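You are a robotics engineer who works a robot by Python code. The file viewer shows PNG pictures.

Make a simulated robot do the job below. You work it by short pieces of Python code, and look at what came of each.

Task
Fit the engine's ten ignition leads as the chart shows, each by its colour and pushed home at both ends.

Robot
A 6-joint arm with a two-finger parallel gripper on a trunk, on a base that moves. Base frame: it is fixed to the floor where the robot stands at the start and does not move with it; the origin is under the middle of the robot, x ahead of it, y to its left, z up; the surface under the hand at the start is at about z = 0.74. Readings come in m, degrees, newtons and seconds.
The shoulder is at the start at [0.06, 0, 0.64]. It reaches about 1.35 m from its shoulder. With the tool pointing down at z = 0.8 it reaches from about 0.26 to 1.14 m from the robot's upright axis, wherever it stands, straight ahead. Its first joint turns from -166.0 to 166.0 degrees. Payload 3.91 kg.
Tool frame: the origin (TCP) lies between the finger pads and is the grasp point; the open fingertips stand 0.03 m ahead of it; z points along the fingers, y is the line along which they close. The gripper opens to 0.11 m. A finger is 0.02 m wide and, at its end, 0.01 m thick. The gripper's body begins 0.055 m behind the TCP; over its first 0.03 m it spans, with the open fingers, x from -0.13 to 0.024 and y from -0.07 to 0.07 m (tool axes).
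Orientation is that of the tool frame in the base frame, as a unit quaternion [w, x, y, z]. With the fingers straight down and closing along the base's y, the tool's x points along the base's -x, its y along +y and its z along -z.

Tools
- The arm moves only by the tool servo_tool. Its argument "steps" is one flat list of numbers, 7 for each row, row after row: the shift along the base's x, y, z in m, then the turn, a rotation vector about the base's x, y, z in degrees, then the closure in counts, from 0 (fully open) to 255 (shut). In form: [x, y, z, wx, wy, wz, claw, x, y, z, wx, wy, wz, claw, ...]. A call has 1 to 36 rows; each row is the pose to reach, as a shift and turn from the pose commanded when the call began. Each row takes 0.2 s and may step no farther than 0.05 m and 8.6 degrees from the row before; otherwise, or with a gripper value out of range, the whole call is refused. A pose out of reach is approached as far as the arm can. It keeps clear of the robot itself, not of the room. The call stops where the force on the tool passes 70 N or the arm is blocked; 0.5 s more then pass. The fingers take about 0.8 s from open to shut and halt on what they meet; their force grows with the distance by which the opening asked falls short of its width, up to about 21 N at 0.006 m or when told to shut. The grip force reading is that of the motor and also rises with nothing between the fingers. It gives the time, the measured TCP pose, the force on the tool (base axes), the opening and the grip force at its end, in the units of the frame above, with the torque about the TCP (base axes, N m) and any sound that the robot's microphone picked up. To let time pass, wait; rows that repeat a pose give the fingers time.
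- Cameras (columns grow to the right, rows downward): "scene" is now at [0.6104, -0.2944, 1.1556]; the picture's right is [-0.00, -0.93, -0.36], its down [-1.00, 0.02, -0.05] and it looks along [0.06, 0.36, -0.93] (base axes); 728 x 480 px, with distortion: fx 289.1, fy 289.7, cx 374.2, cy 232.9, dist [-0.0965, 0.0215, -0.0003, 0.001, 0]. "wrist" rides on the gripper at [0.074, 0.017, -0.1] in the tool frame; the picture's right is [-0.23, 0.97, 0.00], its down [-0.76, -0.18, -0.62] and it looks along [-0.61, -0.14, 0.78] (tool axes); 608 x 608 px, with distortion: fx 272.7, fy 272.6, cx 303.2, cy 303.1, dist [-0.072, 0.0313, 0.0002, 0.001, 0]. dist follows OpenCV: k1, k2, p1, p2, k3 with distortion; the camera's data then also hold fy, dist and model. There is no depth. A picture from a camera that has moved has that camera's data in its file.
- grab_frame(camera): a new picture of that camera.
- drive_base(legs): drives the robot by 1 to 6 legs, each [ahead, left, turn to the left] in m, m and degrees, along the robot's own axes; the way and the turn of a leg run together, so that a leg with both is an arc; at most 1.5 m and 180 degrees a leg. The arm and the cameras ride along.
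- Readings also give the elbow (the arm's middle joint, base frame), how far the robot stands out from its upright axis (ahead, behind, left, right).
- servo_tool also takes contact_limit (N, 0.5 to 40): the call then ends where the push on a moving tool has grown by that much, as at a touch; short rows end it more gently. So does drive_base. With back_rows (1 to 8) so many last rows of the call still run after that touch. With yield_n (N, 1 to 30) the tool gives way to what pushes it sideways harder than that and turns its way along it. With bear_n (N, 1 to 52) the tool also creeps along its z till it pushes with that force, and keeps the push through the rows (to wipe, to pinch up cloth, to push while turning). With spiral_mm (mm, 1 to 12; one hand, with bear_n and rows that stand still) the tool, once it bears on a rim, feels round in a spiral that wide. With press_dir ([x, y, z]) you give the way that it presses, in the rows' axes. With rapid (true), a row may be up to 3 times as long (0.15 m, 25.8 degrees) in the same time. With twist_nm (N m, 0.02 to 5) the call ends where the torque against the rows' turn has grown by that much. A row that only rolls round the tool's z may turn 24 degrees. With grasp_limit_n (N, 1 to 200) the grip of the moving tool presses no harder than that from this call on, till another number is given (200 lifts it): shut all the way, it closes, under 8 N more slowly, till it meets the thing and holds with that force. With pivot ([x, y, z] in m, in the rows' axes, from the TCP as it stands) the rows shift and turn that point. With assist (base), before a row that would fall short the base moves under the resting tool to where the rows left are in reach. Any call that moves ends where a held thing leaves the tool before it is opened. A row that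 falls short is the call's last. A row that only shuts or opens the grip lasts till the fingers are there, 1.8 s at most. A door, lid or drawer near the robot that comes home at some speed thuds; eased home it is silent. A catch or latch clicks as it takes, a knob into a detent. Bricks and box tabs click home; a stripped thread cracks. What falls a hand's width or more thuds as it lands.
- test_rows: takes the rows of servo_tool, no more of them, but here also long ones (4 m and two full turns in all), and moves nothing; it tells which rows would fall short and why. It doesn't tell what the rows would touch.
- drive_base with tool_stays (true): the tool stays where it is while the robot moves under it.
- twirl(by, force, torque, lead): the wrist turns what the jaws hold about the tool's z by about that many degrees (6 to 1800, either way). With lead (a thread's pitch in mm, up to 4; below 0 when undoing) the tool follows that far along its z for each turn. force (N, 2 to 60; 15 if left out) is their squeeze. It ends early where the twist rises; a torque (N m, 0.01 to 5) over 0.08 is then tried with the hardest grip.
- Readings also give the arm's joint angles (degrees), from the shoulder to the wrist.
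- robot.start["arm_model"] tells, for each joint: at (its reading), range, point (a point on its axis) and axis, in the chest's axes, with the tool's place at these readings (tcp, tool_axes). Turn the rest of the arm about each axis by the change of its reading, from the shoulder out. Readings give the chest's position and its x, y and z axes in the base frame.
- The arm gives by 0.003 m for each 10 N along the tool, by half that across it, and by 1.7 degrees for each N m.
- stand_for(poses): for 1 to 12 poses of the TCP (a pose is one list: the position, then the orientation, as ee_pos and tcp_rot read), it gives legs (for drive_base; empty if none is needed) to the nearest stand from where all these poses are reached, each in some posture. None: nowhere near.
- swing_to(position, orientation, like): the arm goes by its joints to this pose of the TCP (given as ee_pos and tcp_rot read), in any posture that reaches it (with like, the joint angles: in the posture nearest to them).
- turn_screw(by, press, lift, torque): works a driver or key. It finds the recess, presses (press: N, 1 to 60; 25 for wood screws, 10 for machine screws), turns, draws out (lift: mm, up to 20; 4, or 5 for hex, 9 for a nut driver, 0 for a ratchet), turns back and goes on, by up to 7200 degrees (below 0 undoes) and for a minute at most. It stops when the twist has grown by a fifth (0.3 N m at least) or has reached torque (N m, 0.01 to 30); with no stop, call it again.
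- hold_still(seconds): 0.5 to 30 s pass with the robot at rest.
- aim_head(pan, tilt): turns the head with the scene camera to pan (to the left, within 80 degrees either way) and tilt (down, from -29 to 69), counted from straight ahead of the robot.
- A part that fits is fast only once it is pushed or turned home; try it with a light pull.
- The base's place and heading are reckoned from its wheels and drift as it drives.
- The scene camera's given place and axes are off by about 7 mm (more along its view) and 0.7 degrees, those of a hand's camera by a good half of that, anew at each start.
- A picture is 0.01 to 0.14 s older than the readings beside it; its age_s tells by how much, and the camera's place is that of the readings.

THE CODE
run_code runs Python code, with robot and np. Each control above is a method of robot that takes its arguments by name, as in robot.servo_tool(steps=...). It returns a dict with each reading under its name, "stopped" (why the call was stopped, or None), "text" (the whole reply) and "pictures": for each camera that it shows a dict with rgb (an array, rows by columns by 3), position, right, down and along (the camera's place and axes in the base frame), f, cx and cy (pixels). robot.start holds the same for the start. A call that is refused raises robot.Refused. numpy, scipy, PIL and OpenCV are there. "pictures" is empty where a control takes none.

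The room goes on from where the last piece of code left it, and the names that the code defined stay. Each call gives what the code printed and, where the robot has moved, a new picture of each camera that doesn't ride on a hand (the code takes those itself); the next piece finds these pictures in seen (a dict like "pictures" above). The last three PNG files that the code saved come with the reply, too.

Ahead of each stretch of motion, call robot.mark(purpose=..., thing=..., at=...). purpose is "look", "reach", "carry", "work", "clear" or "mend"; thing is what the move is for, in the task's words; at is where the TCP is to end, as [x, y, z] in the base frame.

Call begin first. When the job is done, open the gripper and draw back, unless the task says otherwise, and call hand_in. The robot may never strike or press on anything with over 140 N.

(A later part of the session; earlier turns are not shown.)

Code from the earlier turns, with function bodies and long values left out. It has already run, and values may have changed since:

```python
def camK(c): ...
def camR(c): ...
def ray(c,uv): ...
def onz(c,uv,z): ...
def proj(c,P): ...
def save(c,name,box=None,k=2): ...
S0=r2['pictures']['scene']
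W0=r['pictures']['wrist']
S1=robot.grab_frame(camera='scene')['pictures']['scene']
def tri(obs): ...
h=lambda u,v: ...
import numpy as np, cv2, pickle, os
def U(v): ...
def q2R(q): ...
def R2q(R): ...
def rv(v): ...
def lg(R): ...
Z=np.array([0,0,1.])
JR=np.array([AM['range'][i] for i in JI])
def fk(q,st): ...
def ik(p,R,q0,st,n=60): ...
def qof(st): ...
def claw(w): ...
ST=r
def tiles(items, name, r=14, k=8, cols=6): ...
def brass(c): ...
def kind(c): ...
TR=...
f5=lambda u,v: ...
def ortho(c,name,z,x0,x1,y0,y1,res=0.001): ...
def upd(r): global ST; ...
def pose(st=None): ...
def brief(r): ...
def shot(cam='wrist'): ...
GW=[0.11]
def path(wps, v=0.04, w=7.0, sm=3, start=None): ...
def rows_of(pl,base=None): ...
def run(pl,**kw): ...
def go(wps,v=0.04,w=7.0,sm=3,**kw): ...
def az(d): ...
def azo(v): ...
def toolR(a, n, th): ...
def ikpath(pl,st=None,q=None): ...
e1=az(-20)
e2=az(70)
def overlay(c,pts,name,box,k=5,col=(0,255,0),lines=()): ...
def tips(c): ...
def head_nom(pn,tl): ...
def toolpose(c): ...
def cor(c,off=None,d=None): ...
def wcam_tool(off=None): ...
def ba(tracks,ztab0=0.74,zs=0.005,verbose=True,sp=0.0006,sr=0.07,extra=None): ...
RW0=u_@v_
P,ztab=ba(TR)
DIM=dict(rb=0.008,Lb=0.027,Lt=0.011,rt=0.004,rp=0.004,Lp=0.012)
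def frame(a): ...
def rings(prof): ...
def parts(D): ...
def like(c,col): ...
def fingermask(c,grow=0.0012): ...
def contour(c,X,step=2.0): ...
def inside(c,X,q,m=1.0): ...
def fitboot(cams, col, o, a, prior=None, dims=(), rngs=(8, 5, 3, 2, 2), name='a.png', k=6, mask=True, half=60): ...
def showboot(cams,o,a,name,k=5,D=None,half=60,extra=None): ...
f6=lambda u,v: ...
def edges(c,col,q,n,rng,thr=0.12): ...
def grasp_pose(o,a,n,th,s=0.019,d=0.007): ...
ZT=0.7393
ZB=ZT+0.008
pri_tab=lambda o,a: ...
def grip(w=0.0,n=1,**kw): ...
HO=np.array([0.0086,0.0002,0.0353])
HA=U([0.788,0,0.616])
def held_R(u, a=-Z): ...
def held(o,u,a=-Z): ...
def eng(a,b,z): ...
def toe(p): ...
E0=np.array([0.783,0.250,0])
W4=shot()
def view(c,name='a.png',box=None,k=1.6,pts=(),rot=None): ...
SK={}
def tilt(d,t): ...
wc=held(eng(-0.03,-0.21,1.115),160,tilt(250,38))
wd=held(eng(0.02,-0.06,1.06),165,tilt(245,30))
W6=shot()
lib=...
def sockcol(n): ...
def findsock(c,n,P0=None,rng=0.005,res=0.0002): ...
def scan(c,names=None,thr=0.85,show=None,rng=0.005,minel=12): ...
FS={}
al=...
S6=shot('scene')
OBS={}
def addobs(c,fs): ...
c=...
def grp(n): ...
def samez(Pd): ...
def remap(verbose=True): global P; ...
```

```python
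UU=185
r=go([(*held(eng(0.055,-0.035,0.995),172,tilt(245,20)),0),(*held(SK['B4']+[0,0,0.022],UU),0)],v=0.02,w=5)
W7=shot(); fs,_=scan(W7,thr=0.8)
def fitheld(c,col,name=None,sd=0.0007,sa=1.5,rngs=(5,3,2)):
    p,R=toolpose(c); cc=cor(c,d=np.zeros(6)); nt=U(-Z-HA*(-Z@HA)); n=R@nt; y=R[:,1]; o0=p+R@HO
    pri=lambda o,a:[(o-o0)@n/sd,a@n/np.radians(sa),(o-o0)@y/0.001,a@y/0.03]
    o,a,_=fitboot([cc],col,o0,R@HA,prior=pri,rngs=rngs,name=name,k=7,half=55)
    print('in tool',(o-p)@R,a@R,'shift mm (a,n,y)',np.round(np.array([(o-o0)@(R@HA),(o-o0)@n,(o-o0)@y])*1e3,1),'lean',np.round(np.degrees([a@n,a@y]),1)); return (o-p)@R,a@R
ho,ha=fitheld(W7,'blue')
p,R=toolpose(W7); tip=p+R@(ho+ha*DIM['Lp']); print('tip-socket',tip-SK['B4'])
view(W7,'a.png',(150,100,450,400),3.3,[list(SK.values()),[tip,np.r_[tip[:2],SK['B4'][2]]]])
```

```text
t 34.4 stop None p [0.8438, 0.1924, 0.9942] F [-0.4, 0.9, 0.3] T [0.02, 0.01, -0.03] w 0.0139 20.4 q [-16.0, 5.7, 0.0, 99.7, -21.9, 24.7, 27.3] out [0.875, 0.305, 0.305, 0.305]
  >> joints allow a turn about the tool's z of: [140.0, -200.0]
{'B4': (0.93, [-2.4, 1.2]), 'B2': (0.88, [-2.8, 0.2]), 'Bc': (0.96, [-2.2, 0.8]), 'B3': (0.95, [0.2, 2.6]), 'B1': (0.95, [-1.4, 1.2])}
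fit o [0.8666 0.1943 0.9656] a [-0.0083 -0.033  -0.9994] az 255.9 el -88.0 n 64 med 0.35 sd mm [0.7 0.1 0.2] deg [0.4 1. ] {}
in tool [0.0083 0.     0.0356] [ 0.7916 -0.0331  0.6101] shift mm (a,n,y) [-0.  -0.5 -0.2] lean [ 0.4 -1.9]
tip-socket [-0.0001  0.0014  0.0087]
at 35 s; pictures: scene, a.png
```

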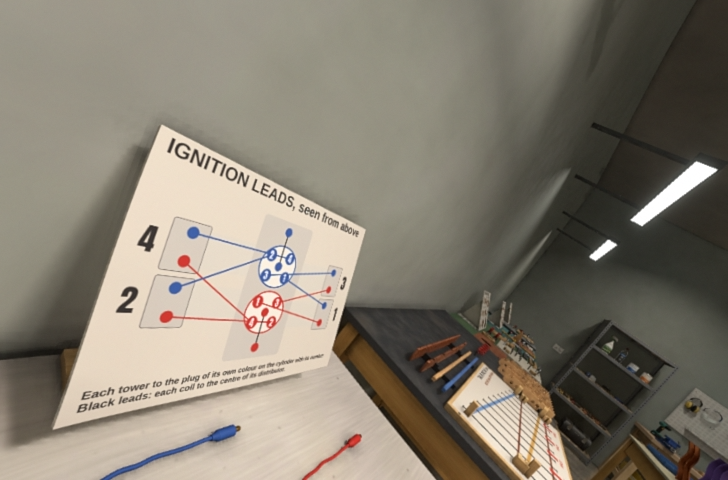

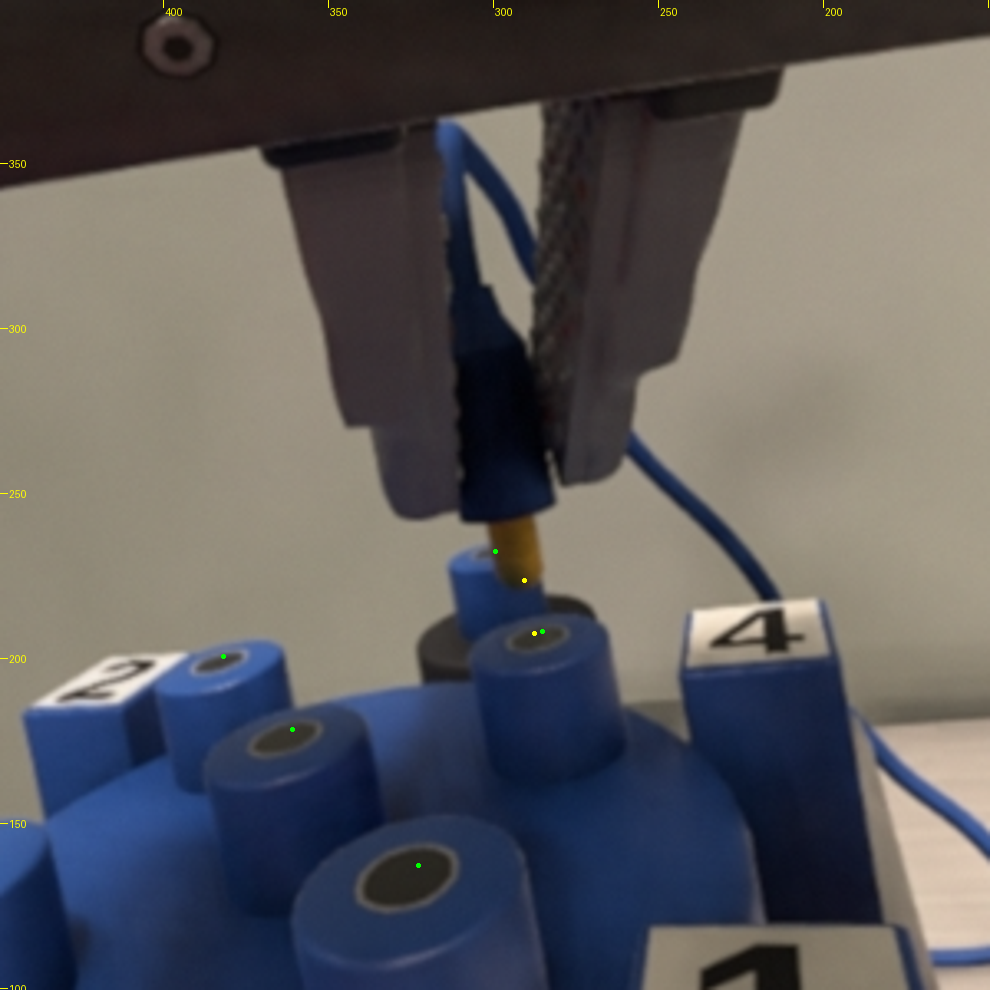

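```python
view(W7,'a.png',(0,0,608,400),2.2,[list(SK.values())])
```

```text
at 35 s; pictures: a.png
```

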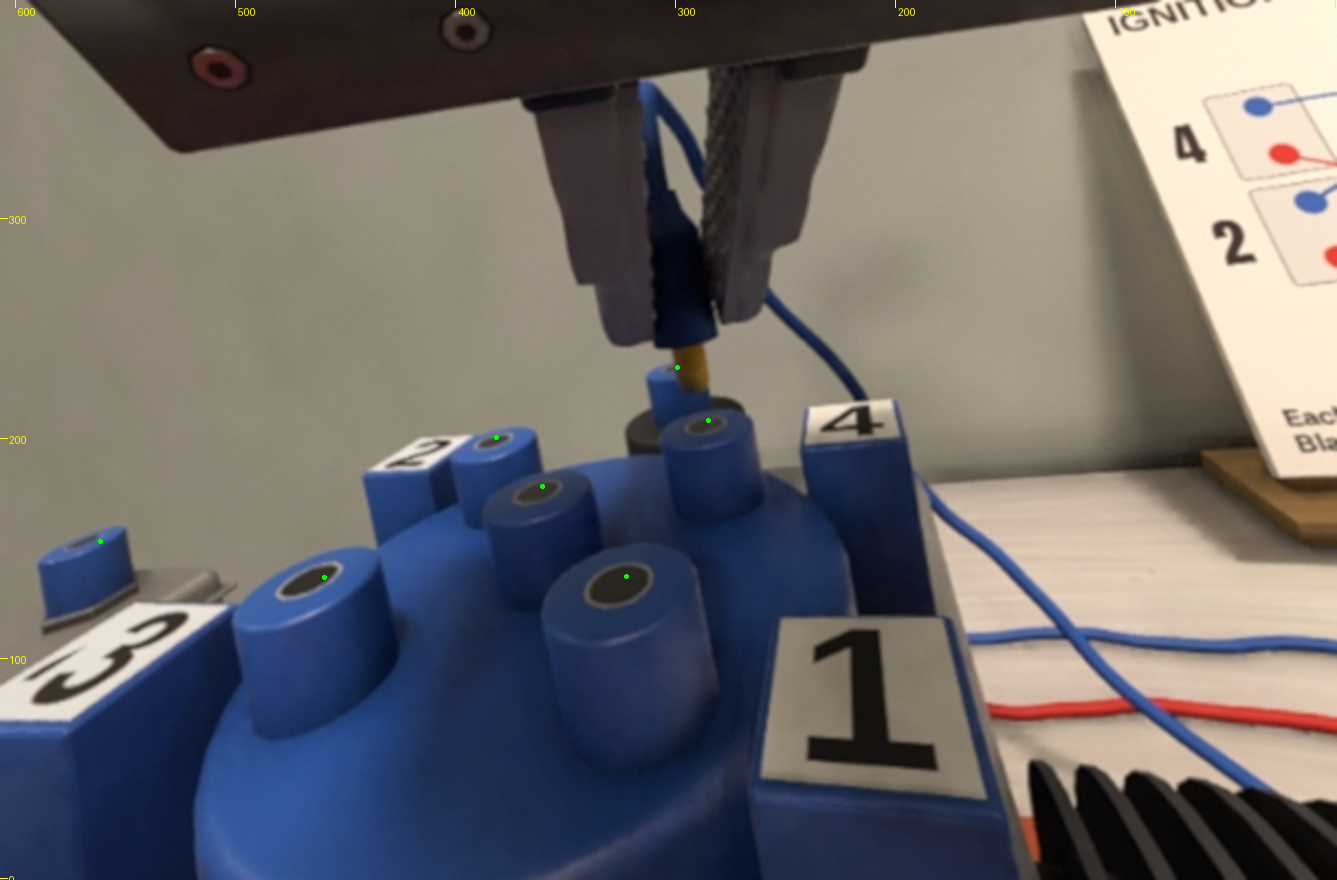

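```python
addobs(W7,fs); remap(False); print(SK['B4'])
HO=np.array([0.0085,0.0,0.0354])
robot.mark(purpose='work',thing='blue lead into blue tower 4',at=held(SK['B4'],UU)[0].tolist())
def face(): p,R=pose(); return p+R@HO
def tipoff(n): p,R=pose(); return np.round((p+R@HO-SK[n])*1e3,1)
r=go([(*held(SK['B4']+[0,0,0.016],UU),0),(*held(SK['B4']+[0,0,-0.002],UU),0)],v=0.003,sm=1,contact_limit=8)
print(tipoff('B4'))
W8=shot(); view(W8,'a.png',(200,150,400,350),4.5,[[SK['B4']]])
```

```text
scene mm [ 3.2  2.2 18.1] deg [-0.36  0.8   0.72] sd [0.9 1.3 0.5] [0.09 0.09 0.05]
wrist mm [ 1.9 -1.5  5.9] deg [-0.02  0.16  0.42] sd [0.3 0.5 0.6] [0.1  0.08 0.07]
ztab 0.7389 0.0008 piv [-0.0004 -0.0004 -0.0015] finger [-0.0005  0.001  -0.    ] cost 16.2
pose shifts [[0.19, 0.12, 0.27, -0.01, -0.03, 0.02], [0.14, 0.04, -0.01, 0.03, -0.0, 0.01], [-0.42, -0.06, -0.09, -0.0, 0.01, 0.01], [-0.04, 0.46, -0.16, 0.01, 0.02, -0.0], [0.18, -0.57, 0.39, -0.0, -0.01, 0.01], [-0.07, -0.01, -0.24, -0.02, -0.01, 0.01]]
[0.8666 0.193  0.9445]
t 36.8 stop stopped in row 8: the force on the tool changed by as much as was asked; the commanded pose now lies on the row's line, as far along as the tool got p [0.8459, 0.1908, 0.9767] F [0.4, -0.9, -2.1] T [-0.01, 0.05, -0.03] w 0.0139 21.4 q [-15.8, 6.0, 0.0, 101.2, -22.3, 22.5, 27.4] out [0.876, 0.305, 0.305, 0.305]
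  >> joints allow a turn about the tool's z of: [140.0, -200.0] | stopped in row 8: the force on the tool changed by as much as was asked; the commanded pose now lies on the row's line, as far along as the tool got
[ 1.9 -0.2  3.7]
at 37 s; pictures: scene, a.png
```

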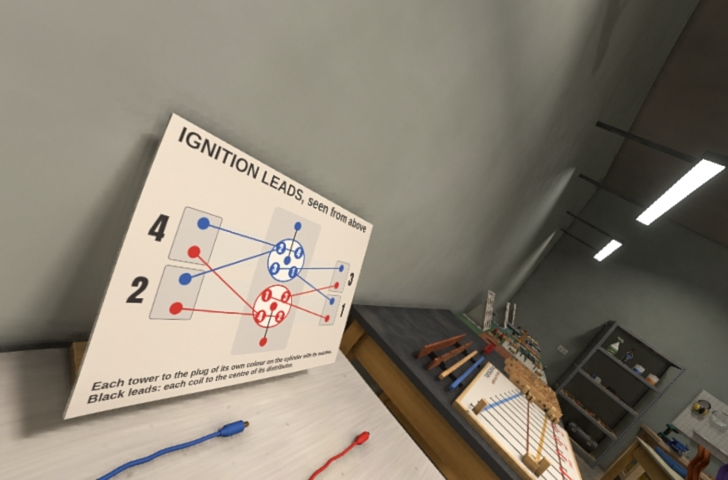

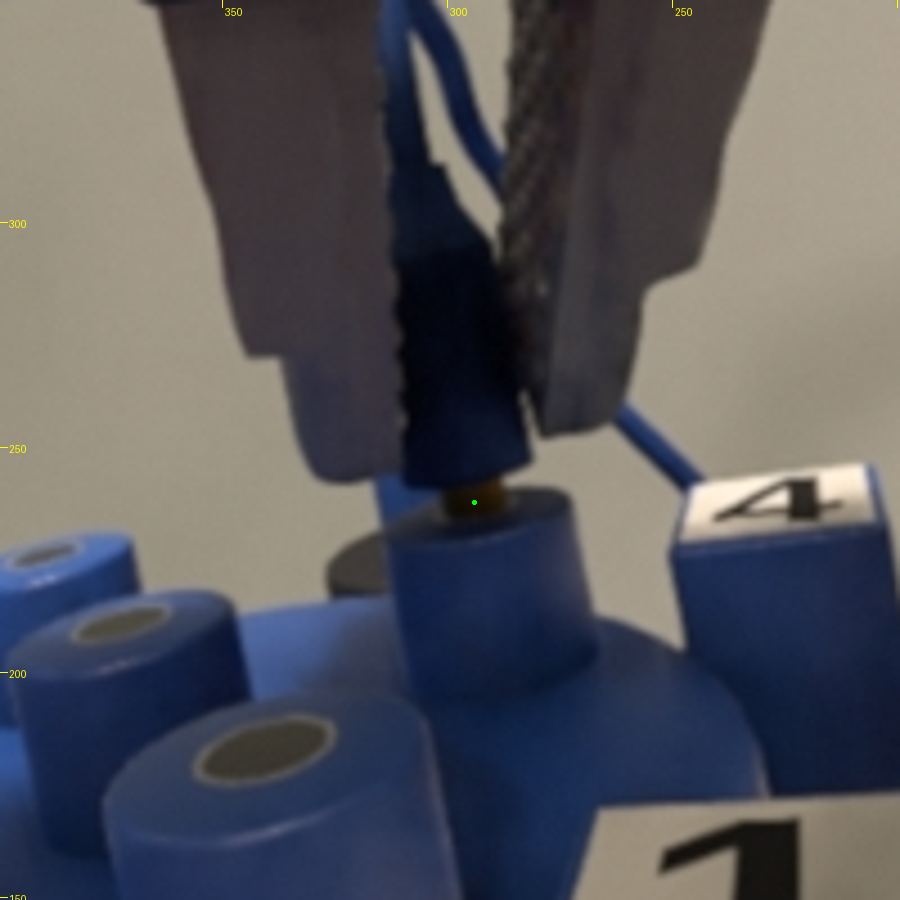

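```python
p,R=pose()
r=go([(p+[-0.0005,0,-0.0065],R,0)],v=0.0015,sm=1,contact_limit=22)
print(tipoff('B4'))
W9=shot(); view(W9,'a.png',(200,150,400,350),4.5,[[SK['B4']]])
```

```text
t 38.0 stop None p [0.8444, 0.19, 0.9764] F [4.0, 1.2, 11.5] T [0.04, -0.39, 0.01] w 0.0139 21.0 q [-15.8, 5.9, 0.0, 101.8, -23.9, 21.3, 28.7] out [0.875, 0.305, 0.305, 0.305]
  >> joints allow a turn about the tool's z of: [140.0, -200.0]
[ 0.8 -1.   3.8]
at 38 s; pictures: scene, a.png
```

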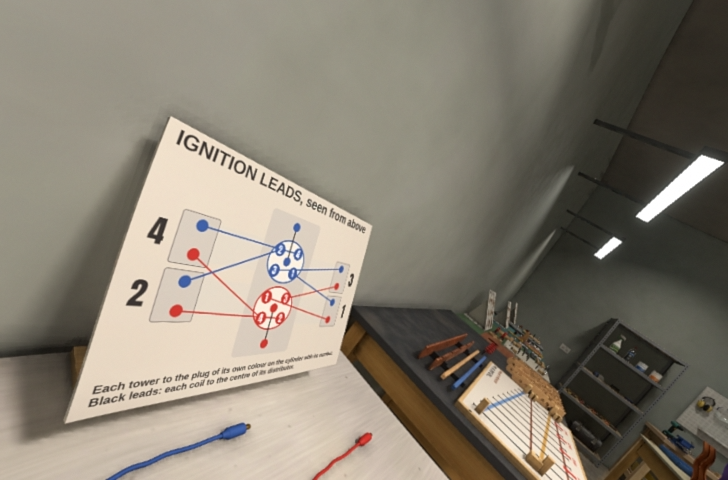

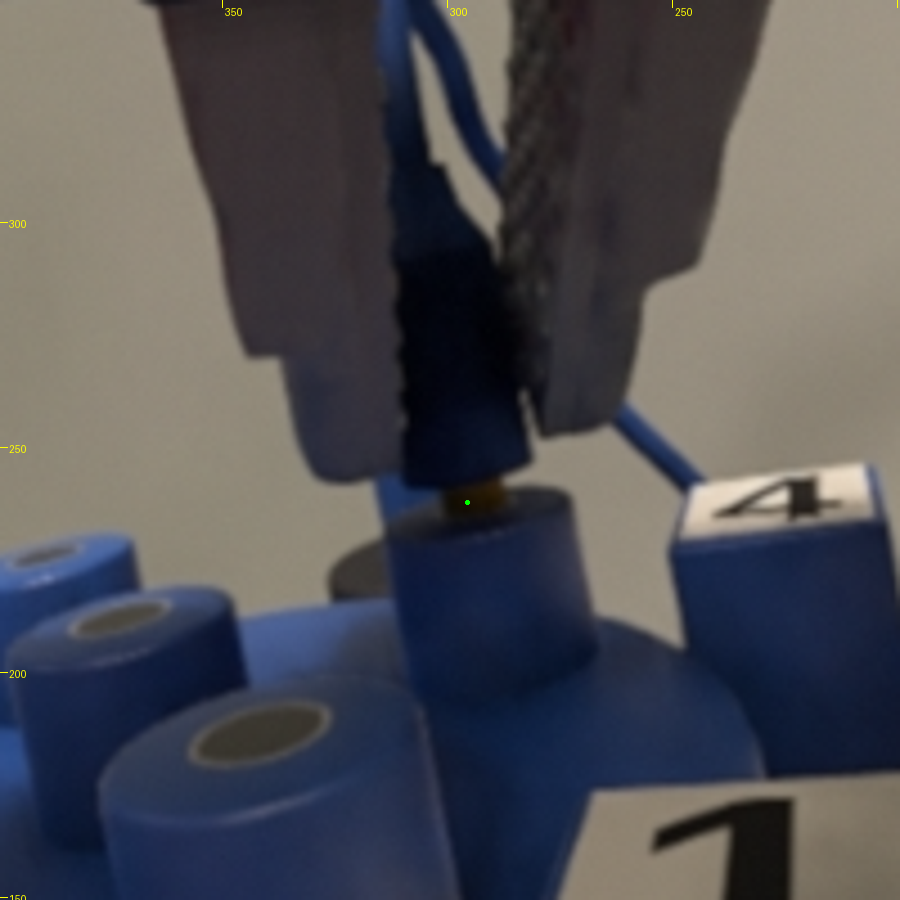

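```python
p,R=pose()
r=go([(p+[0.001,0.0003,-0.005],R,0)],v=0.0013,sm=1,contact_limit=12)
print(tipoff('B4'))
W9=shot(); view(W9,'a.png',(200,150,400,350),4.5,[[SK['B4']]])
```

```text
t 39.0 stop None p [0.8443, 0.1921, 0.972] F [1.7, 0.2, 13.4] T [0.02, -0.37, 0.0] w 0.0139 20.8 q [-15.8, 6.1, 0.0, 102.1, -24.1, 21.0, 29.0] out [0.875, 0.305, 0.305, 0.305]
  >> joints allow a turn about the tool's z of: [140.0, -200.0] | heard: snap
[ 0.7  1.2 -0.6]
at 39 s; pictures: scene, a.png
```

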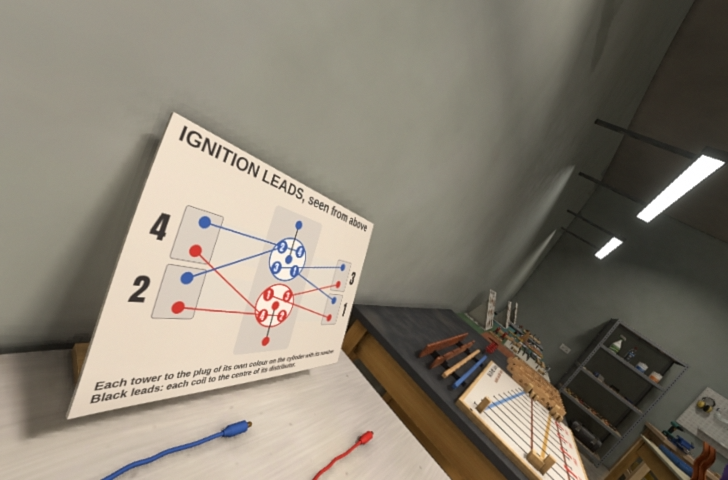

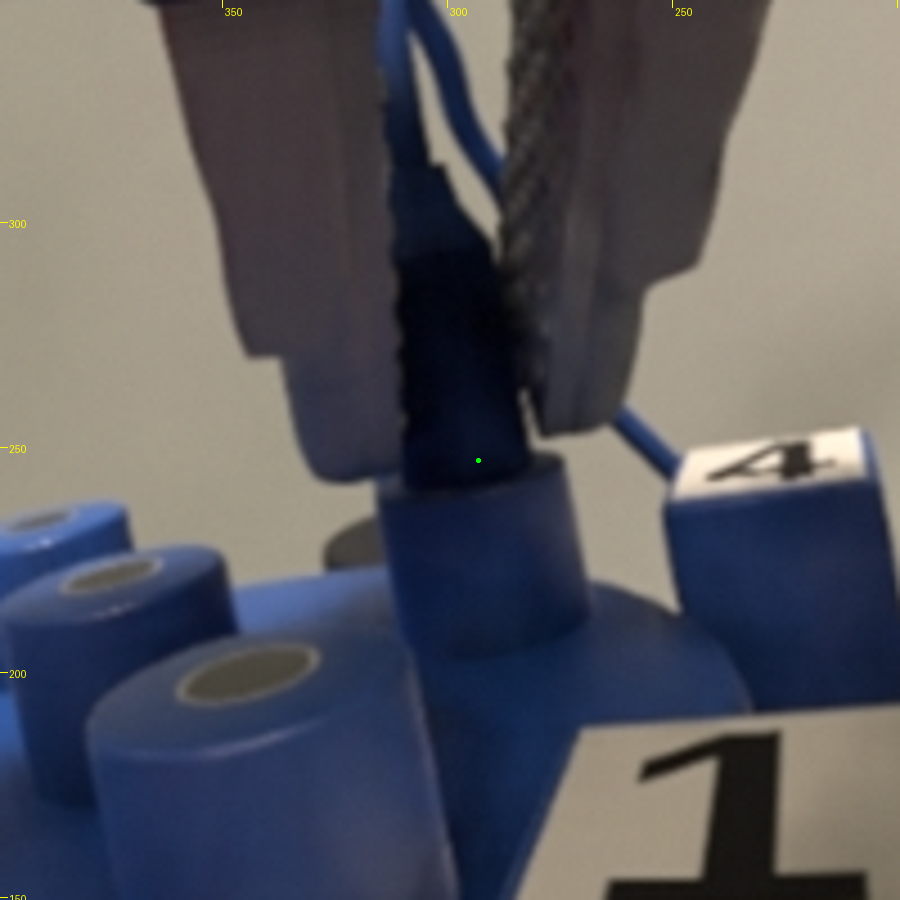

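```python
def shift(d,n,hold=0,w=None,**kw):
    w=GW[0] if w is None else w
    st=[]
    for f in list(np.arange(1,n+1)/n)+[1]*hold: st+=[*(np.array(d,float)*f).tolist(),0,0,0,claw(w)]
    r=upd(robot.servo_tool(steps=st,**kw)); GW[0]=w; brief(r); return r
r=shift([-0.0003,0,0.009],3,hold=2)
print(tipoff('B4'))
```

```text
t 40.1 stop None p [0.8447, 0.1922, 0.9724] F [1.8, -1.4, -3.4] T [0.01, -0.06, -0.01] w 0.0139 21.1 q [-15.8, 6.1, 0.0, 101.6, -23.1, 22.1, 28.0] out [0.876, 0.305, 0.305, 0.305]
  >> mean force: [1.73, -0.58, -2.26] | joints allow a turn about the tool's z of: [140.0, -200.0]
[ 0.7  1.2 -0.6]
at 40 s; pictures: scene
```

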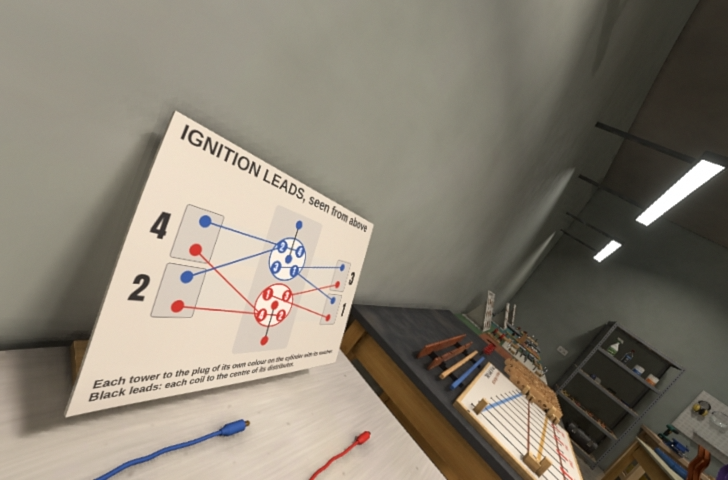

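```python
robot.mark(purpose='clear',thing='blue lead in blue tower 4',at=(pose()[0]+[-0.04,0,0.05]).tolist())
r=grip(0.03)
p,R=pose()
Rv=toolR(az(250),Z,0)
robot.mark(purpose='reach',thing='blue lead, second end',at=eng(0.17,-0.25,0.78).tolist())
pl=path([(p-0.045*R[:,2]+[0,0,0.015],R,0.03),(eng(0.08,-0.2,1.06),toolR(az(225),Z,-20),0.036),(eng(0.15,-0.31,0.99),Rv,0.036)])
print(np.round(ikpath(pl)[::3],0))
r=run(pl)
W10=shot(); view(W10,'a.png',(0,0,608,420),2,[list(SK.values())])
```

```text
t 41.1 stop None p [0.845, 0.1903, 0.9734] F [0.0, -0.8, 0.4] T [0.03, 0.03, 0.02] w 0.0303 0.1 q [-15.9, 6.1, 0.0, 101.4, -22.9, 22.4, 27.9] out [0.876, 0.305, 0.305, 0.305]
  >> mean force: [-0.28, -0.58, -1.14] | joints allow a turn about the tool's z of: [140.0, -200.0]
[[-16.   5. 101. -22.  23.  26.   0.]
 [-12.   2.  99.  -1.  33.  -1.   0.]
 [ -4.   4.  92.  14.  53. -30.   0.]
 [  1.   8.  84.  15.  73. -48.   0.]
 [  5.  13.  80.   7.  82. -66.   0.]
 [  7.  17.  78.   0.  85. -77.   0.]]
t 45.7 stop None p [0.8177, -0.0921, 0.9918] F [-0.3, 0.7, 0.0] T [0.02, 0.02, -0.01] w 0.0354 0.1 q [6.9, 16.1, 0.0, 78.4, 0.2, 85.2, -76.8] out [0.945, 0.305, 0.305, 0.305]
  >> joints allow a turn about the tool's z of: [250.0, -90.0]
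at 46 s; pictures: scene, a.png
```

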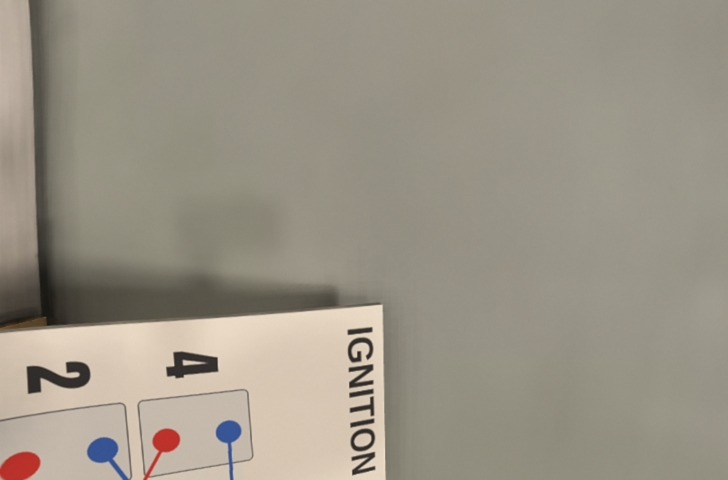

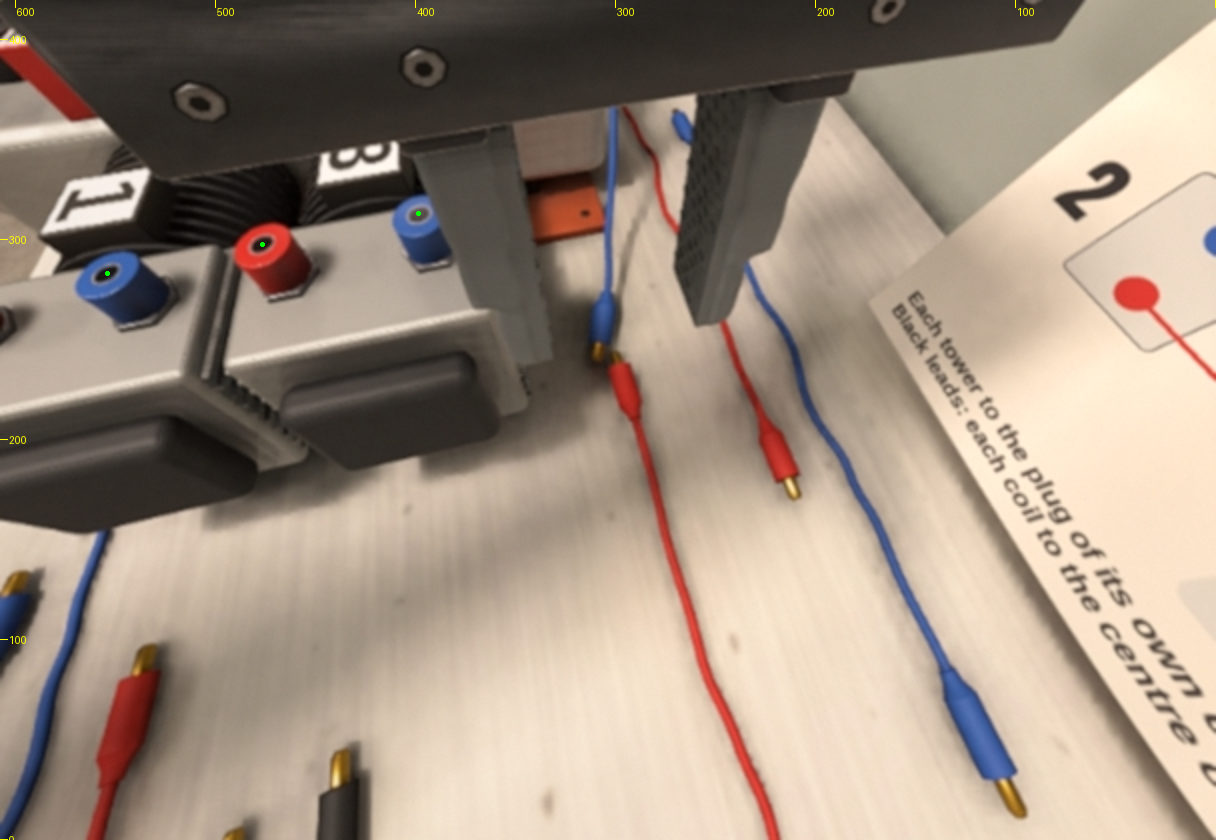

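```python
fs,_=scan(W10); addobs(W10,fs)
c=cor(W10); s0=cor(S0); w4=cor(W4)
for nm,ob in {'h3 out near':[(s0,(215,178)),(w4,(403,64)),(c,(497,232.5))],'h3 out far':[(s0,(238,95.6)),(c,(363,264))],'h3 in near':[(s0,(182,168)),(c,(488,298))],'h3 bottom far':[(c,(344.5,215)),(s0,(292.5,127.5))],'cover':[(c,(374,234)),(s0,(256,116))],'case far':[(s0,(175,26)),(w4,(346.7,186))],'chart ll':[(c,(173,269.5)),(cor(S1),h(560,332))],'label3':[(s0,(170,122)),(w4,(397,139))],'lab B4':[(s0,(113.5,61.5)),(w4,(393.5,196))]}.items():
    X,e=tri(ob); print(nm,toe(X),np.round(np.abs(e).max(),1))
print('h1 corner',toe(onz(s0,(191.6,272),0.89)),'case near',toe(onz(s0,(111.6,270),0.88)),'foot',toe(onz(c,(306,305),0.745)),toe(onz(c,(311,335),0.745)),'chart lr',toe(P['chart']))
s7=cor(seen['scene']|{'tcp':pose()})
print('chart ul',toe(tri([(s7,(382,304)),(cor(S6),(0,0))])[0]) if 0 else '')
o=onz(c,(308,249),0.748); b=onz(c,(305,274),0.76)
o,a,_=fitboot([c],'blue',o,o-b,prior=lambda o,a:[((o+a*0.0124)[2]-ZT-0.005)/0.003],rngs=(4,3,2),name='b.png',half=35,k=10); print(toe(o))
for uv in [(299,238),(210,170),(97,12),(269,362)]: print(toe(onz(c,uv,ZB)))
```

```text
{'r3': (0.97, [0.0, 0.0]), 'b1': (0.95, [-0.4, 0.2])}
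h3 out near [ 0.0015 -0.2602  0.8912] 1.2
h3 out far [ 0.1069 -0.2529  0.8861] 1.3
h3 in near [-0.0007 -0.1959  0.8931] 0.6
h3 bottom far [ 0.1081 -0.2552  0.7778] 1.0
cover [ 0.092  -0.2674  0.8638] 0.7
case far [ 0.203 -0.047  0.874] 1.4
chart ll [ 0.32   -0.2519  0.8079] 0.5
label3 [ 0.0526 -0.1575  0.9003] 0.3
lab B4 [ 0.1072 -0.0671  0.9406] 0.9
h1 corner [-0.1195 -0.2613  0.89  ] case near [-0.1952 -0.0652  0.88  ] foot [ 0.1886 -0.1097  0.745 ] [ 0.1955 -0.0409  0.745 ] chart lr [ 0.3257 -0.6703  0.8067]
chart ul 
fit o [ 0.862  -0.0054  0.7546] a [-0.626  -0.6286 -0.4616] az 225.1 el -27.5 n 58 med 0.49 sd mm [0.8 1.3 2.7] deg [4.9 1.5] {}
[ 0.1616 -0.213   0.7546]
[ 0.171  -0.2265  0.7473]
[ 0.2505 -0.3349  0.7473]
[ 0.2902 -0.4743  0.7473]
[0.2898 0.0094 0.7473]
at 46 s; pictures: b.png
```

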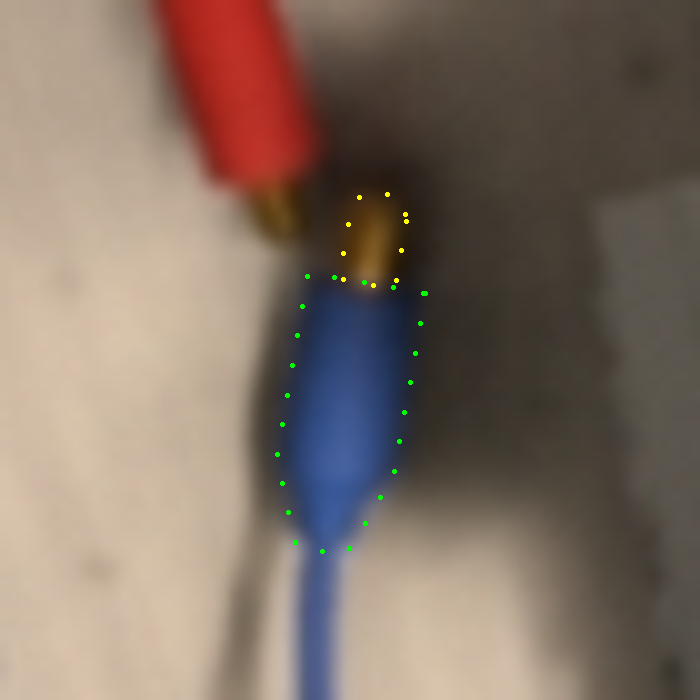

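```python
lib=r'''
def boxpts(lo,hi,st=0.012):
    g=[np.linspace(a,b,max(2,int(np.ceil((b-a)/st))+1)) for a,b in zip(lo,hi)]
    X=np.array(np.meshgrid(*g,indexing='ij')).reshape(3,-1).T
    return X[(np.isclose(X,lo)|np.isclose(X,hi)).any(1)]
def cylpts(r,z0,z1,st=0.015):
    an=np.linspace(0,2*np.pi,20,endpoint=False)
    return np.concatenate([np.c_[r*np.cos(an),r*np.sin(an),np.full(20,z)] for z in np.arange(z0,z1+1e-6,st)])
HP={'body':np.r_[boxpts([-.024,-.07,-.085],[.024,.07,-.055]),boxpts([-.035,-.07,-.125],[.035,.07,-.085])],
    'wrist':cylpts(0.048,-0.255,-0.12),
    'cam':np.r_[np.array([0.074,0.017,-0.1])+boxpts([-.022,-.021,-.02],[.022,.021,.004],.01)@RW0.T,boxpts([.03,0,-.125],[.09,.035,-.11])],
    'head':np.array([-0.085,0,-0.129])+boxpts([-.038,-.042,-.04],[.038,.042,.085])@head_nom(-80,0)[1].T}
def handpts(w):
    f=np.r_[boxpts([-.0095,w/2,.008],[.0095,w/2+.011,.03],.005),boxpts([-.0095,w/2,-.055],[.0095,w/2+.019,.008],.007)]
    return dict(HP,fing=np.r_[f,f*[1,-1,1]])
BOX={'case':([-.205,-.068,.74],[.207,.075,.882]),'rheads':([-.122,-.26,.776],[.11,0,.892]),'rcov':([-.105,-.274,.8],[.095,0,.868]),
     'lheads':([-.108,0,.776],[.125,.268,.892]),'lcov':([-.09,0,.8],[.108,.282,.868]),'labs':([-.08,-.185,.8],[.08,.19,.902]),
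     'dist':([-.122,-.078,.8],[.122,.085,.941]),'pulley':([-.235,-.055,.76],[-.2,.06,.87]),'foot':([.13,-.115,.7],[.2,.12,.748]),'foot2':([-.2,-.115,.7],[-.13,.12,.748]),
     'chart':([.318,-.675,.74],[.46,-.248,1.13]),'table':([-.26,-.89,.6],[.45,.32,.7393]),'bench':([-1,-2,.6],[.5,-.85-.0,.85]),'wall':([.47,-2,0],[1,2,2])}
BOX['bench']=([-1,-2,.6],[.5,-.9,.85])
FULL=set()
def sdf(X,skip=()):
    Q=np.c_[(X-E0)@e1,(X-E0)@e2,X[:,2]]; out={}
    for n,(lo,hi) in BOX.items():
        if n in skip: continue
        d=np.maximum(np.array(lo)-Q,Q-np.array(hi)); out[n]=(np.linalg.norm(np.maximum(d,0),axis=1)+np.minimum(d.max(1),0)).min()
    for n,s in SK.items():
        if n in skip: continue
        dr=np.hypot(X[:,0]-s[0],X[:,1]-s[1])-(0.018 if n[0]=='c' else 0.0105); dz=X[:,2]-s[2]-(0.045 if n in FULL else 0)
        out[n]=(np.hypot(np.maximum(dr,0),np.maximum(dz,0))+np.minimum(np.maximum(dr,dz),0)).min()
    return out
def clear(p,R,w,q=None,skip=(),fskip=('table',)):
    res={}
    for hn,X in handpts(w).items():
        d=sdf(p+X@R.T,tuple(skip)+(tuple(fskip) if hn=='fing' else ())); k=min(d,key=d.get); res[hn]=(round(float(d[k]),4),k)
    if q is not None:
        pts=fk(q,ST)[2]; t=np.linspace(0,1,25)[:,None]; d=sdf(np.r_[pts[4]*(1-t)+pts[3]*t,pts[3]*(1-t)+pts[2]*t,pts[2]*(1-t)+pts[1]*t],skip); k=min(d,key=d.get); res['arm']=(round(float(d[k]-0.055),4),k)
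    return res
def check(pl,skip=(),every=1):
    Q=ikpath(pl); worst={}
    for i in list(range(0,len(pl),every))+[len(pl)-1]:
        for k,v in clear(*pl[i][:2],max(pl[i][2],0.015),Q[i,:6],skip).items():
            if k not in worst or v[0]<worst[k][0]: worst[k]=(*v,i)
    lim=np.minimum(Q[:,:6]-JR[:,0],JR[:,1]-Q[:,:6]).min(0)
    print('rows',len(pl),'clear',worst,'| joint room',np.round(lim).tolist(),'ikerr %.4f'%Q[:,6].max(),'max step',np.round(np.abs(np.diff(Q[:,:6],axis=0)).max()) if len(pl)>1 else 0,'q end',np.round(Q[-1,:6]).tolist())
    return worst
def nroll(a,rho):
    n=U(Z-a*(a@Z)); return rv(a*np.radians(rho))@n
'''
open('lib7.py','w').write(lib); exec(lib)
FULL.add('B4')
for n in SK:
    if n not in OBS: SK[n]=SK[n]+0.003*e2+0.001*e1
ob,ab=o,a
for th in (25,32,38):
  for rho in (-30,-20,-10,0):
    pg,Rg=grasp_pose(ob,ab,nroll(ab,rho),th,s=0.02,d=0.008); q,e=ik(pg,Rg,qof(ST),ST)
    print(th,rho,np.round(Rg[:,2],2),clear(pg,Rg,0.034,q,fskip=()))
```

```text
25 -30 [-0.33  0.31 -0.89] {'body': (0.023, 'rheads'), 'wrist': (-0.0077, 'chart'), 'cam': (0.0596, 'rheads'), 'head': (0.0324, 'case'), 'fing': (0.0041, 'table'), 'arm': (0.0007, 'chart')}
25 -20 [-0.21  0.23 -0.95] {'body': (0.0073, 'rheads'), 'wrist': (0.0294, 'chart'), 'cam': (0.0368, 'rheads'), 'head': (0.0263, 'case'), 'fing': (0.0081, 'table'), 'arm': (0.0342, 'chart')}
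25 -10 [-0.09  0.14 -0.99] {'body': (-0.0068, 'rheads'), 'wrist': (0.0331, 'rheads'), 'cam': (0.0131, 'rheads'), 'head': (0.0193, 'case'), 'fing': (0.0123, 'table'), 'arm': (0.0547, 'b3')}
25 0 [ 0.03  0.03 -1.  ] {'body': (-0.0223, 'rheads'), 'wrist': (0.0145, 'rheads'), 'cam': (-0.0063, 'rheads'), 'head': (0.0097, 'case'), 'fing': (0.0166, 'table'), 'arm': (0.0422, 'b3')}
32 -30 [-0.39  0.21 -0.9 ] {'body': (0.0268, 'rheads'), 'wrist': (-0.0021, 'chart'), 'cam': (0.0598, 'rheads'), 'head': (0.0121, 'case'), 'fing': (0.006, 'table'), 'arm': (0.0039, 'chart')}
32 -20 [-0.28  0.13 -0.95] {'body': (0.0113, 'rheads'), 'wrist': (0.0293, 'chart'), 'cam': (0.035, 'rheads'), 'head': (0.0063, 'case'), 'fing': (0.0094, 'table'), 'arm': (0.0344, 'chart')}
32 -10 [-0.16  0.04 -0.99] {'body': (-0.0025, 'rheads'), 'wrist': (0.0403, 'rheads'), 'cam': (0.01, 'rheads'), 'head': (0.0002, 'case'), 'fing': (0.0133, 'table'), 'arm': (0.0557, 'b3')}
32 0 [-0.06 -0.06 -1.  ] {'body': (-0.0171, 'rheads'), 'wrist': (0.0213, 'rheads'), 'cam': (-0.0083, 'rheads'), 'head': (-0.0063, 'case'), 'fing': (0.0175, 'table'), 'arm': (0.0482, 'b3')}
38 -30 [-0.44  0.11 -0.89] {'body': (0.0253, 'chart'), 'wrist': (0.0159, 'chart'), 'cam': (0.0621, 'rheads'), 'head': (-0.0024, 'case'), 'fing': (0.006, 'table'), 'arm': (0.0173, 'chart')}
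38 -20 [-0.34  0.05 -0.94] {'body': (0.0145, 'rheads'), 'wrist': (0.0407, 'chart'), 'cam': (0.0377, 'rheads'), 'head': (-0.0074, 'case'), 'fing': (0.0094, 'table'), 'arm': (0.0423, 'chart')}
38 -10 [-0.23 -0.04 -0.97] {'body': (0.001, 'rheads'), 'wrist': (0.0454, 'rheads'), 'cam': (0.0144, 'rheads'), 'head': (-0.0135, 'case'), 'fing': (0.0133, 'table'), 'arm': (0.0565, 'b3')}
38 0 [-0.13 -0.13 -0.98] {'body': (-0.0127, 'rheads'), 'wrist': (0.0264, 'rheads'), 'cam': (-0.0065, 'rheads'), 'head': (-0.0195, 'case'), 'fing': (0.0175, 'table'), 'arm': (0.0527, 'b3')}
at 46 s; pictures: none, as the robot has not moved
```

```python
pg,Rg=grasp_pose(ob,ab,nroll(ab,-23),28,s=0.02,d=0.008)
pl=path([(pg-0.10*Rg[:,2]+[-0.01,-0.02,0.02],Rg,0.036),(pg-0.05*Rg[:,2],Rg,0.036)],v=0.03)
wst=check(pl)
if min(v[0] for v in wst.values())>0.008:
    r=run(pl); W11=shot(); view(W11,'a.png',(0,0,608,420),2,[list(SK.values()),[ob,ob+ab*0.012,ob-ab*0.036]])
```

```text
rows 9 clear {'body': (0.0112, 'chart', 5), 'wrist': (-0.0074, 'chart', 5), 'cam': (0.0671, 'rheads', 8), 'head': (0.0053, 'chart', 3), 'fing': (0.0429, 'rheads', 8), 'arm': (-0.0024, 'chart', 5)} | joint room [157.0, 87.0, 67.0, 153.0, 18.0, 96.0] ikerr 0.0001 max step 3.0 q end [4.0, 31.0, 74.0, 11.0, 92.0, -61.0]
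at 46 s; pictures: none, as the robot has not moved
```

```python
S10=shot('scene')
X,e=tri([(cor(S10),(382,304)),(cor(W4),(339/1.6,507/1.6))]); print(toe(X),e)
BOX['chart']=([.318,-.675,.74],[.46,-.248,0.87]); BOX['chart2']=([.333,-.675,.87],[.46,-.248,0.94]);BOX['chart3']=([.35,-.675,.94],[.46,-.248,1.01]);BOX['chart4']=([.367,-.675,1.01],[.46,-.248,1.11])
ap=U(-Rg[:,2]*0.4+Z*0.6)
pl=path([(pg+0.11*Z+[-0.005,-0.01,0.0],Rg,0.036),(pg+0.05*ap,Rg,0.036)],v=0.03)
wst=check(pl); check(path([(pg,Rg,.036)],start=pl[-1][:2],v=0.01))
```

```text
[ 0.447  -0.2493  1.08  ] [array([-1.1, -0.2]), array([0. , 0.4])]
rows 9 clear {'body': (0.0271, 'rheads', 8), 'wrist': (0.0539, 'chart3', 8), 'cam': (0.0598, 'rheads', 8), 'head': (0.0468, 'chart2', 8), 'fing': (0.0222, 'rheads', 4), 'arm': (0.0486, 'chart3', 8)} | joint room [157.0, 88.0, 69.0, 153.0, 20.0, 96.0] ikerr 0.0001 max step 4.0 q end [3.0, 30.0, 75.0, 11.0, 91.0, -61.0]
rows 7 clear {'body': (0.0136, 'rheads', 6), 'wrist': (0.0464, 'chart3', 4), 'cam': (0.0427, 'rheads', 6), 'head': (0.0191, 'case', 6), 'fing': (0.0264, 'rheads', 6), 'arm': (0.0448, 'chart2', 6)} | joint room [161.0, 87.0, 67.0, 152.0, 24.0, 111.0] ikerr 0.0001 max step 1.0 q end [3.0, 31.0, 80.0, 12.0, 86.0, -61.0]
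at 46 s; pictures: none, as the robot has not moved
```

```python
BOX['chart2']=([.345,-.675,.87],[.46,-.248,0.94]);BOX['chart3']=([.375,-.675,.94],[.46,-.248,1.01]);BOX['chart4']=([.405,-.675,1.01],[.46,-.248,1.1])
r=run(pl); W11=shot(); view(W11,'a.png',(0,0,608,420),2,[list(SK.values()),[ob,ob+ab*0.012,ob-ab*0.036]])
o,a,_=fitboot([cor(W10),cor(W11)],'blue',ob,ab,rngs=(8,5,3,2),name='b.png',half=45,k=6); print(toe(o),o+a*0.0124)
```

```text
t 47.9 stop None p [0.8831, -0.0074, 0.8349] F [0.5, -0.7, 0.0] T [-0.01, -0.02, 0.03] w 0.0354 0.0 q [3.3, 29.9, 0.0, 75.3, 11.5, 91.7, -60.6] out [1.065, 0.304, 0.305, 0.305]
  >> joints allow a turn about the tool's z of: [230.0, -110.0]
fit o [ 0.864  -0.0043  0.7528] a [-0.6269 -0.711  -0.3185] az 228.6 el -18.6 n 170 med 0.39 sd mm [0.2 0.5 1.1] deg [1.6 0.4] {}
[ 0.1631 -0.2113  0.7528] [ 0.8562 -0.0131  0.7489]
at 48 s; pictures: scene, a.png, b.png
```

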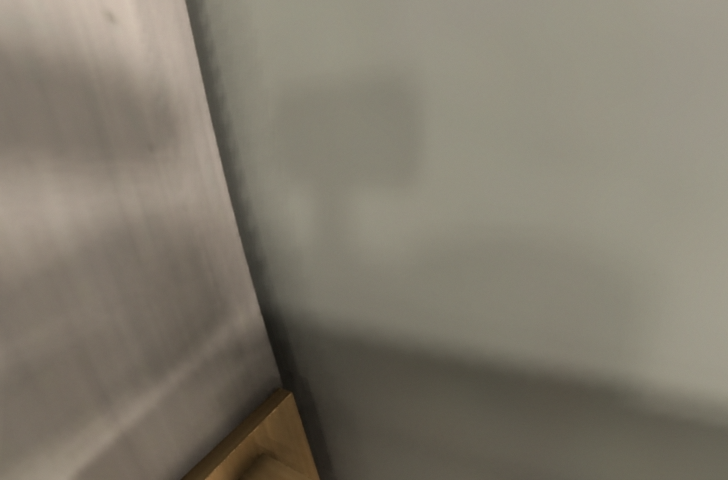

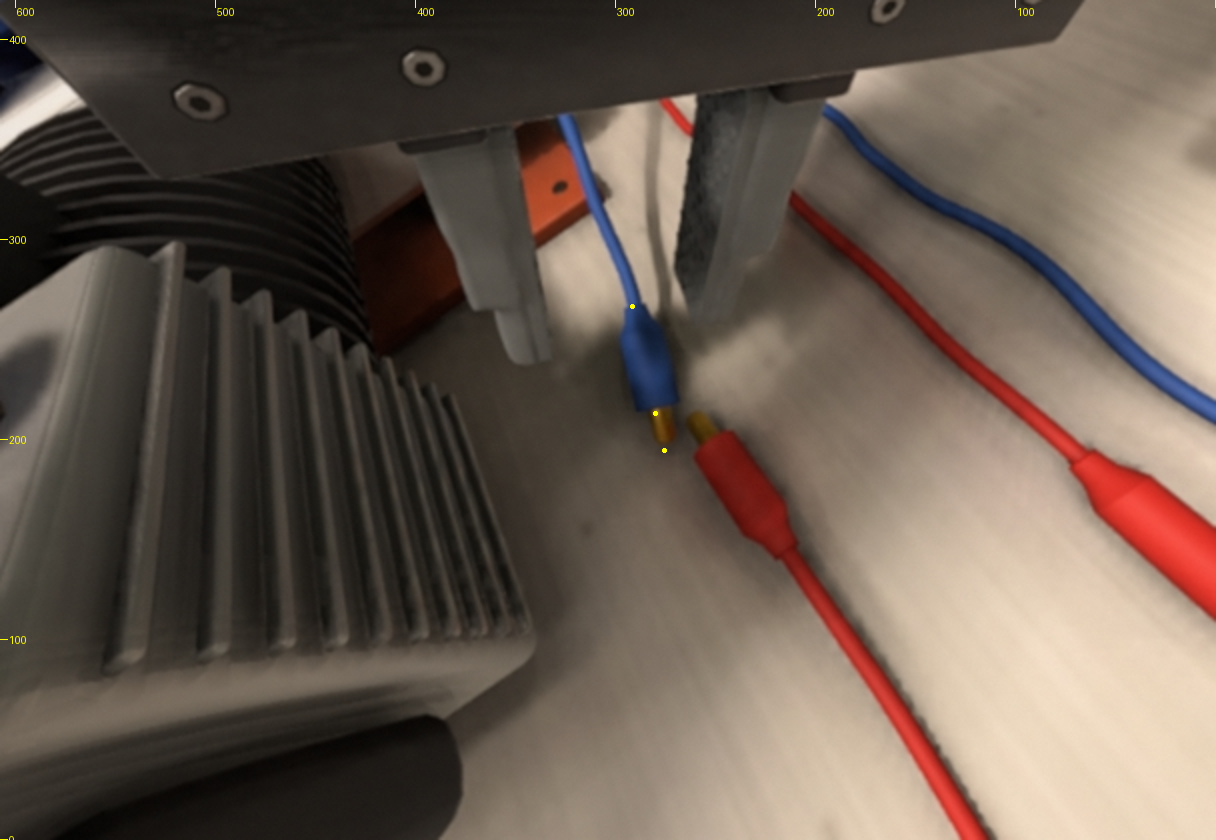

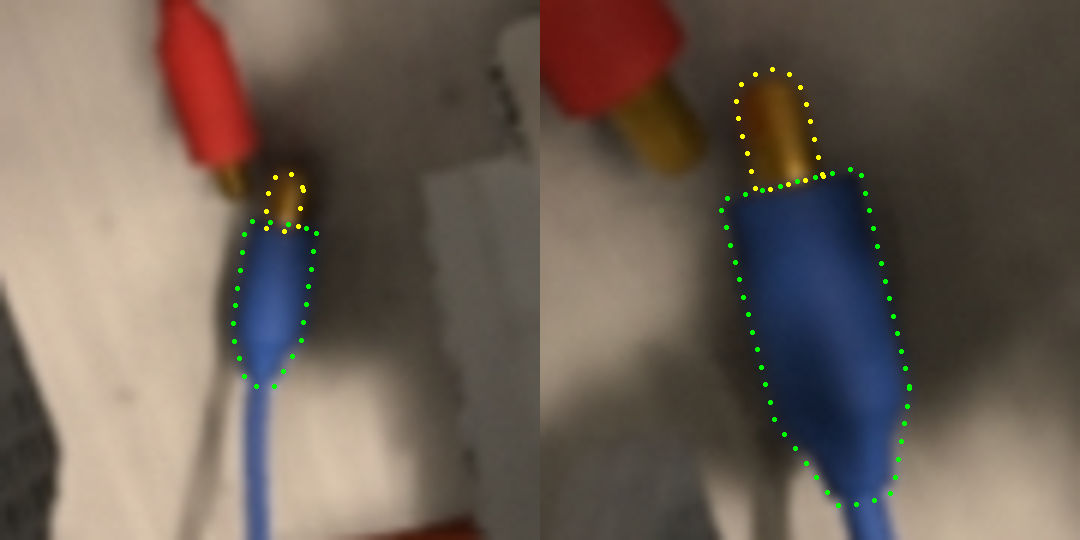

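```python
src=open('lib5.py').read()
src=src[src.index('def fitboot'):src.index('def showboot')]
src=src.replace("D=dict(DIM); o=np.array(o,float)","nb=2*len(cams); D=dict(DIM); o=np.array(o,float)")
src=src.replace("for c,pn,i,j,f,e,n in obs:","for ib,(c,pn,i,j,f,e,n) in enumerate(obs):")
src=src.replace("out.append(((proj(c,X)-e)*n).sum(1)/0.7)","out.append((((proj(c,X)-e)*n).sum(1)+x[len(x)-nb+ib]*1000)/0.7)")
src=src.replace("out.append(x/0.05)","out.append(np.r_[x[:-nb]/0.05,x[-nb:]*1000/0.5])")
src=src.replace("np.zeros(5+len(dims))","np.zeros(5+len(dims)+nb)")
src=src.replace("{kk:round(D[kk],4) for kk in dims})","{kk:round(D[kk],4) for kk in dims},'bias',np.round(s.x[-nb:]*1000,1))")
open('lib5b.py','w').write(src); exec(src)
def pri_rest(o,a):
    el=np.arcsin(a[2]); low=min(o[2]-0.008*np.cos(el),o[2]+0.0086*a[2]-0.0038,o[2]-0.025*a[2]-0.008*np.cos(el)); return [(low-ZT)/0.0005]
o1,a1,_=fitboot([cor(W10),cor(W11)],'blue',o,a,rngs=(4,3,2),name=None)
o,a,_=fitboot([cor(W10),cor(W11)],'blue',o,a,prior=pri_rest,rngs=(4,3,2),name='b.png',half=45,k=6)
for th,rho in((28,-23),(24,-23)):
    pg,Rg=grasp_pose(o,a,nroll(a,rho),th,s=0.02,d=0.007); q,e=ik(pg,Rg,qof(ST),ST); print(clear(pg,Rg,0.03,q,fskip=()))
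```

```text
fit o [ 0.8645 -0.0021  0.7482] a [-0.6299 -0.7056 -0.3246] az 228.2 el -18.9 n 165 med 0.29 sd mm [0.2 0.5 1.2] deg [1.9 0.3] {} bias [0.7 1.  0.5 0.5]
fit o [ 0.8646 -0.0017  0.7471] a [-0.6299 -0.7057 -0.3244] az 228.2 el -18.9 n 165 med 0.29 sd mm [0.1 0.3 0.5] deg [2.1 0.3] {} bias [0.7 1.  0.5 0.6]
{'body': (0.0212, 'rheads'), 'wrist': (0.061, 'chart2'), 'cam': (0.047, 'rheads'), 'head': (-0.0084, 'case'), 'fing': (-0.0014, 'table'), 'arm': (0.0504, 'b3')}
{'body': (0.0191, 'rheads'), 'wrist': (0.0569, 'chart2'), 'cam': (0.0445, 'rheads'), 'head': (-0.0006, 'case'), 'fing': (-0.0014, 'table'), 'arm': (0.0497, 'chart2')}
at 48 s; pictures: b.png
```

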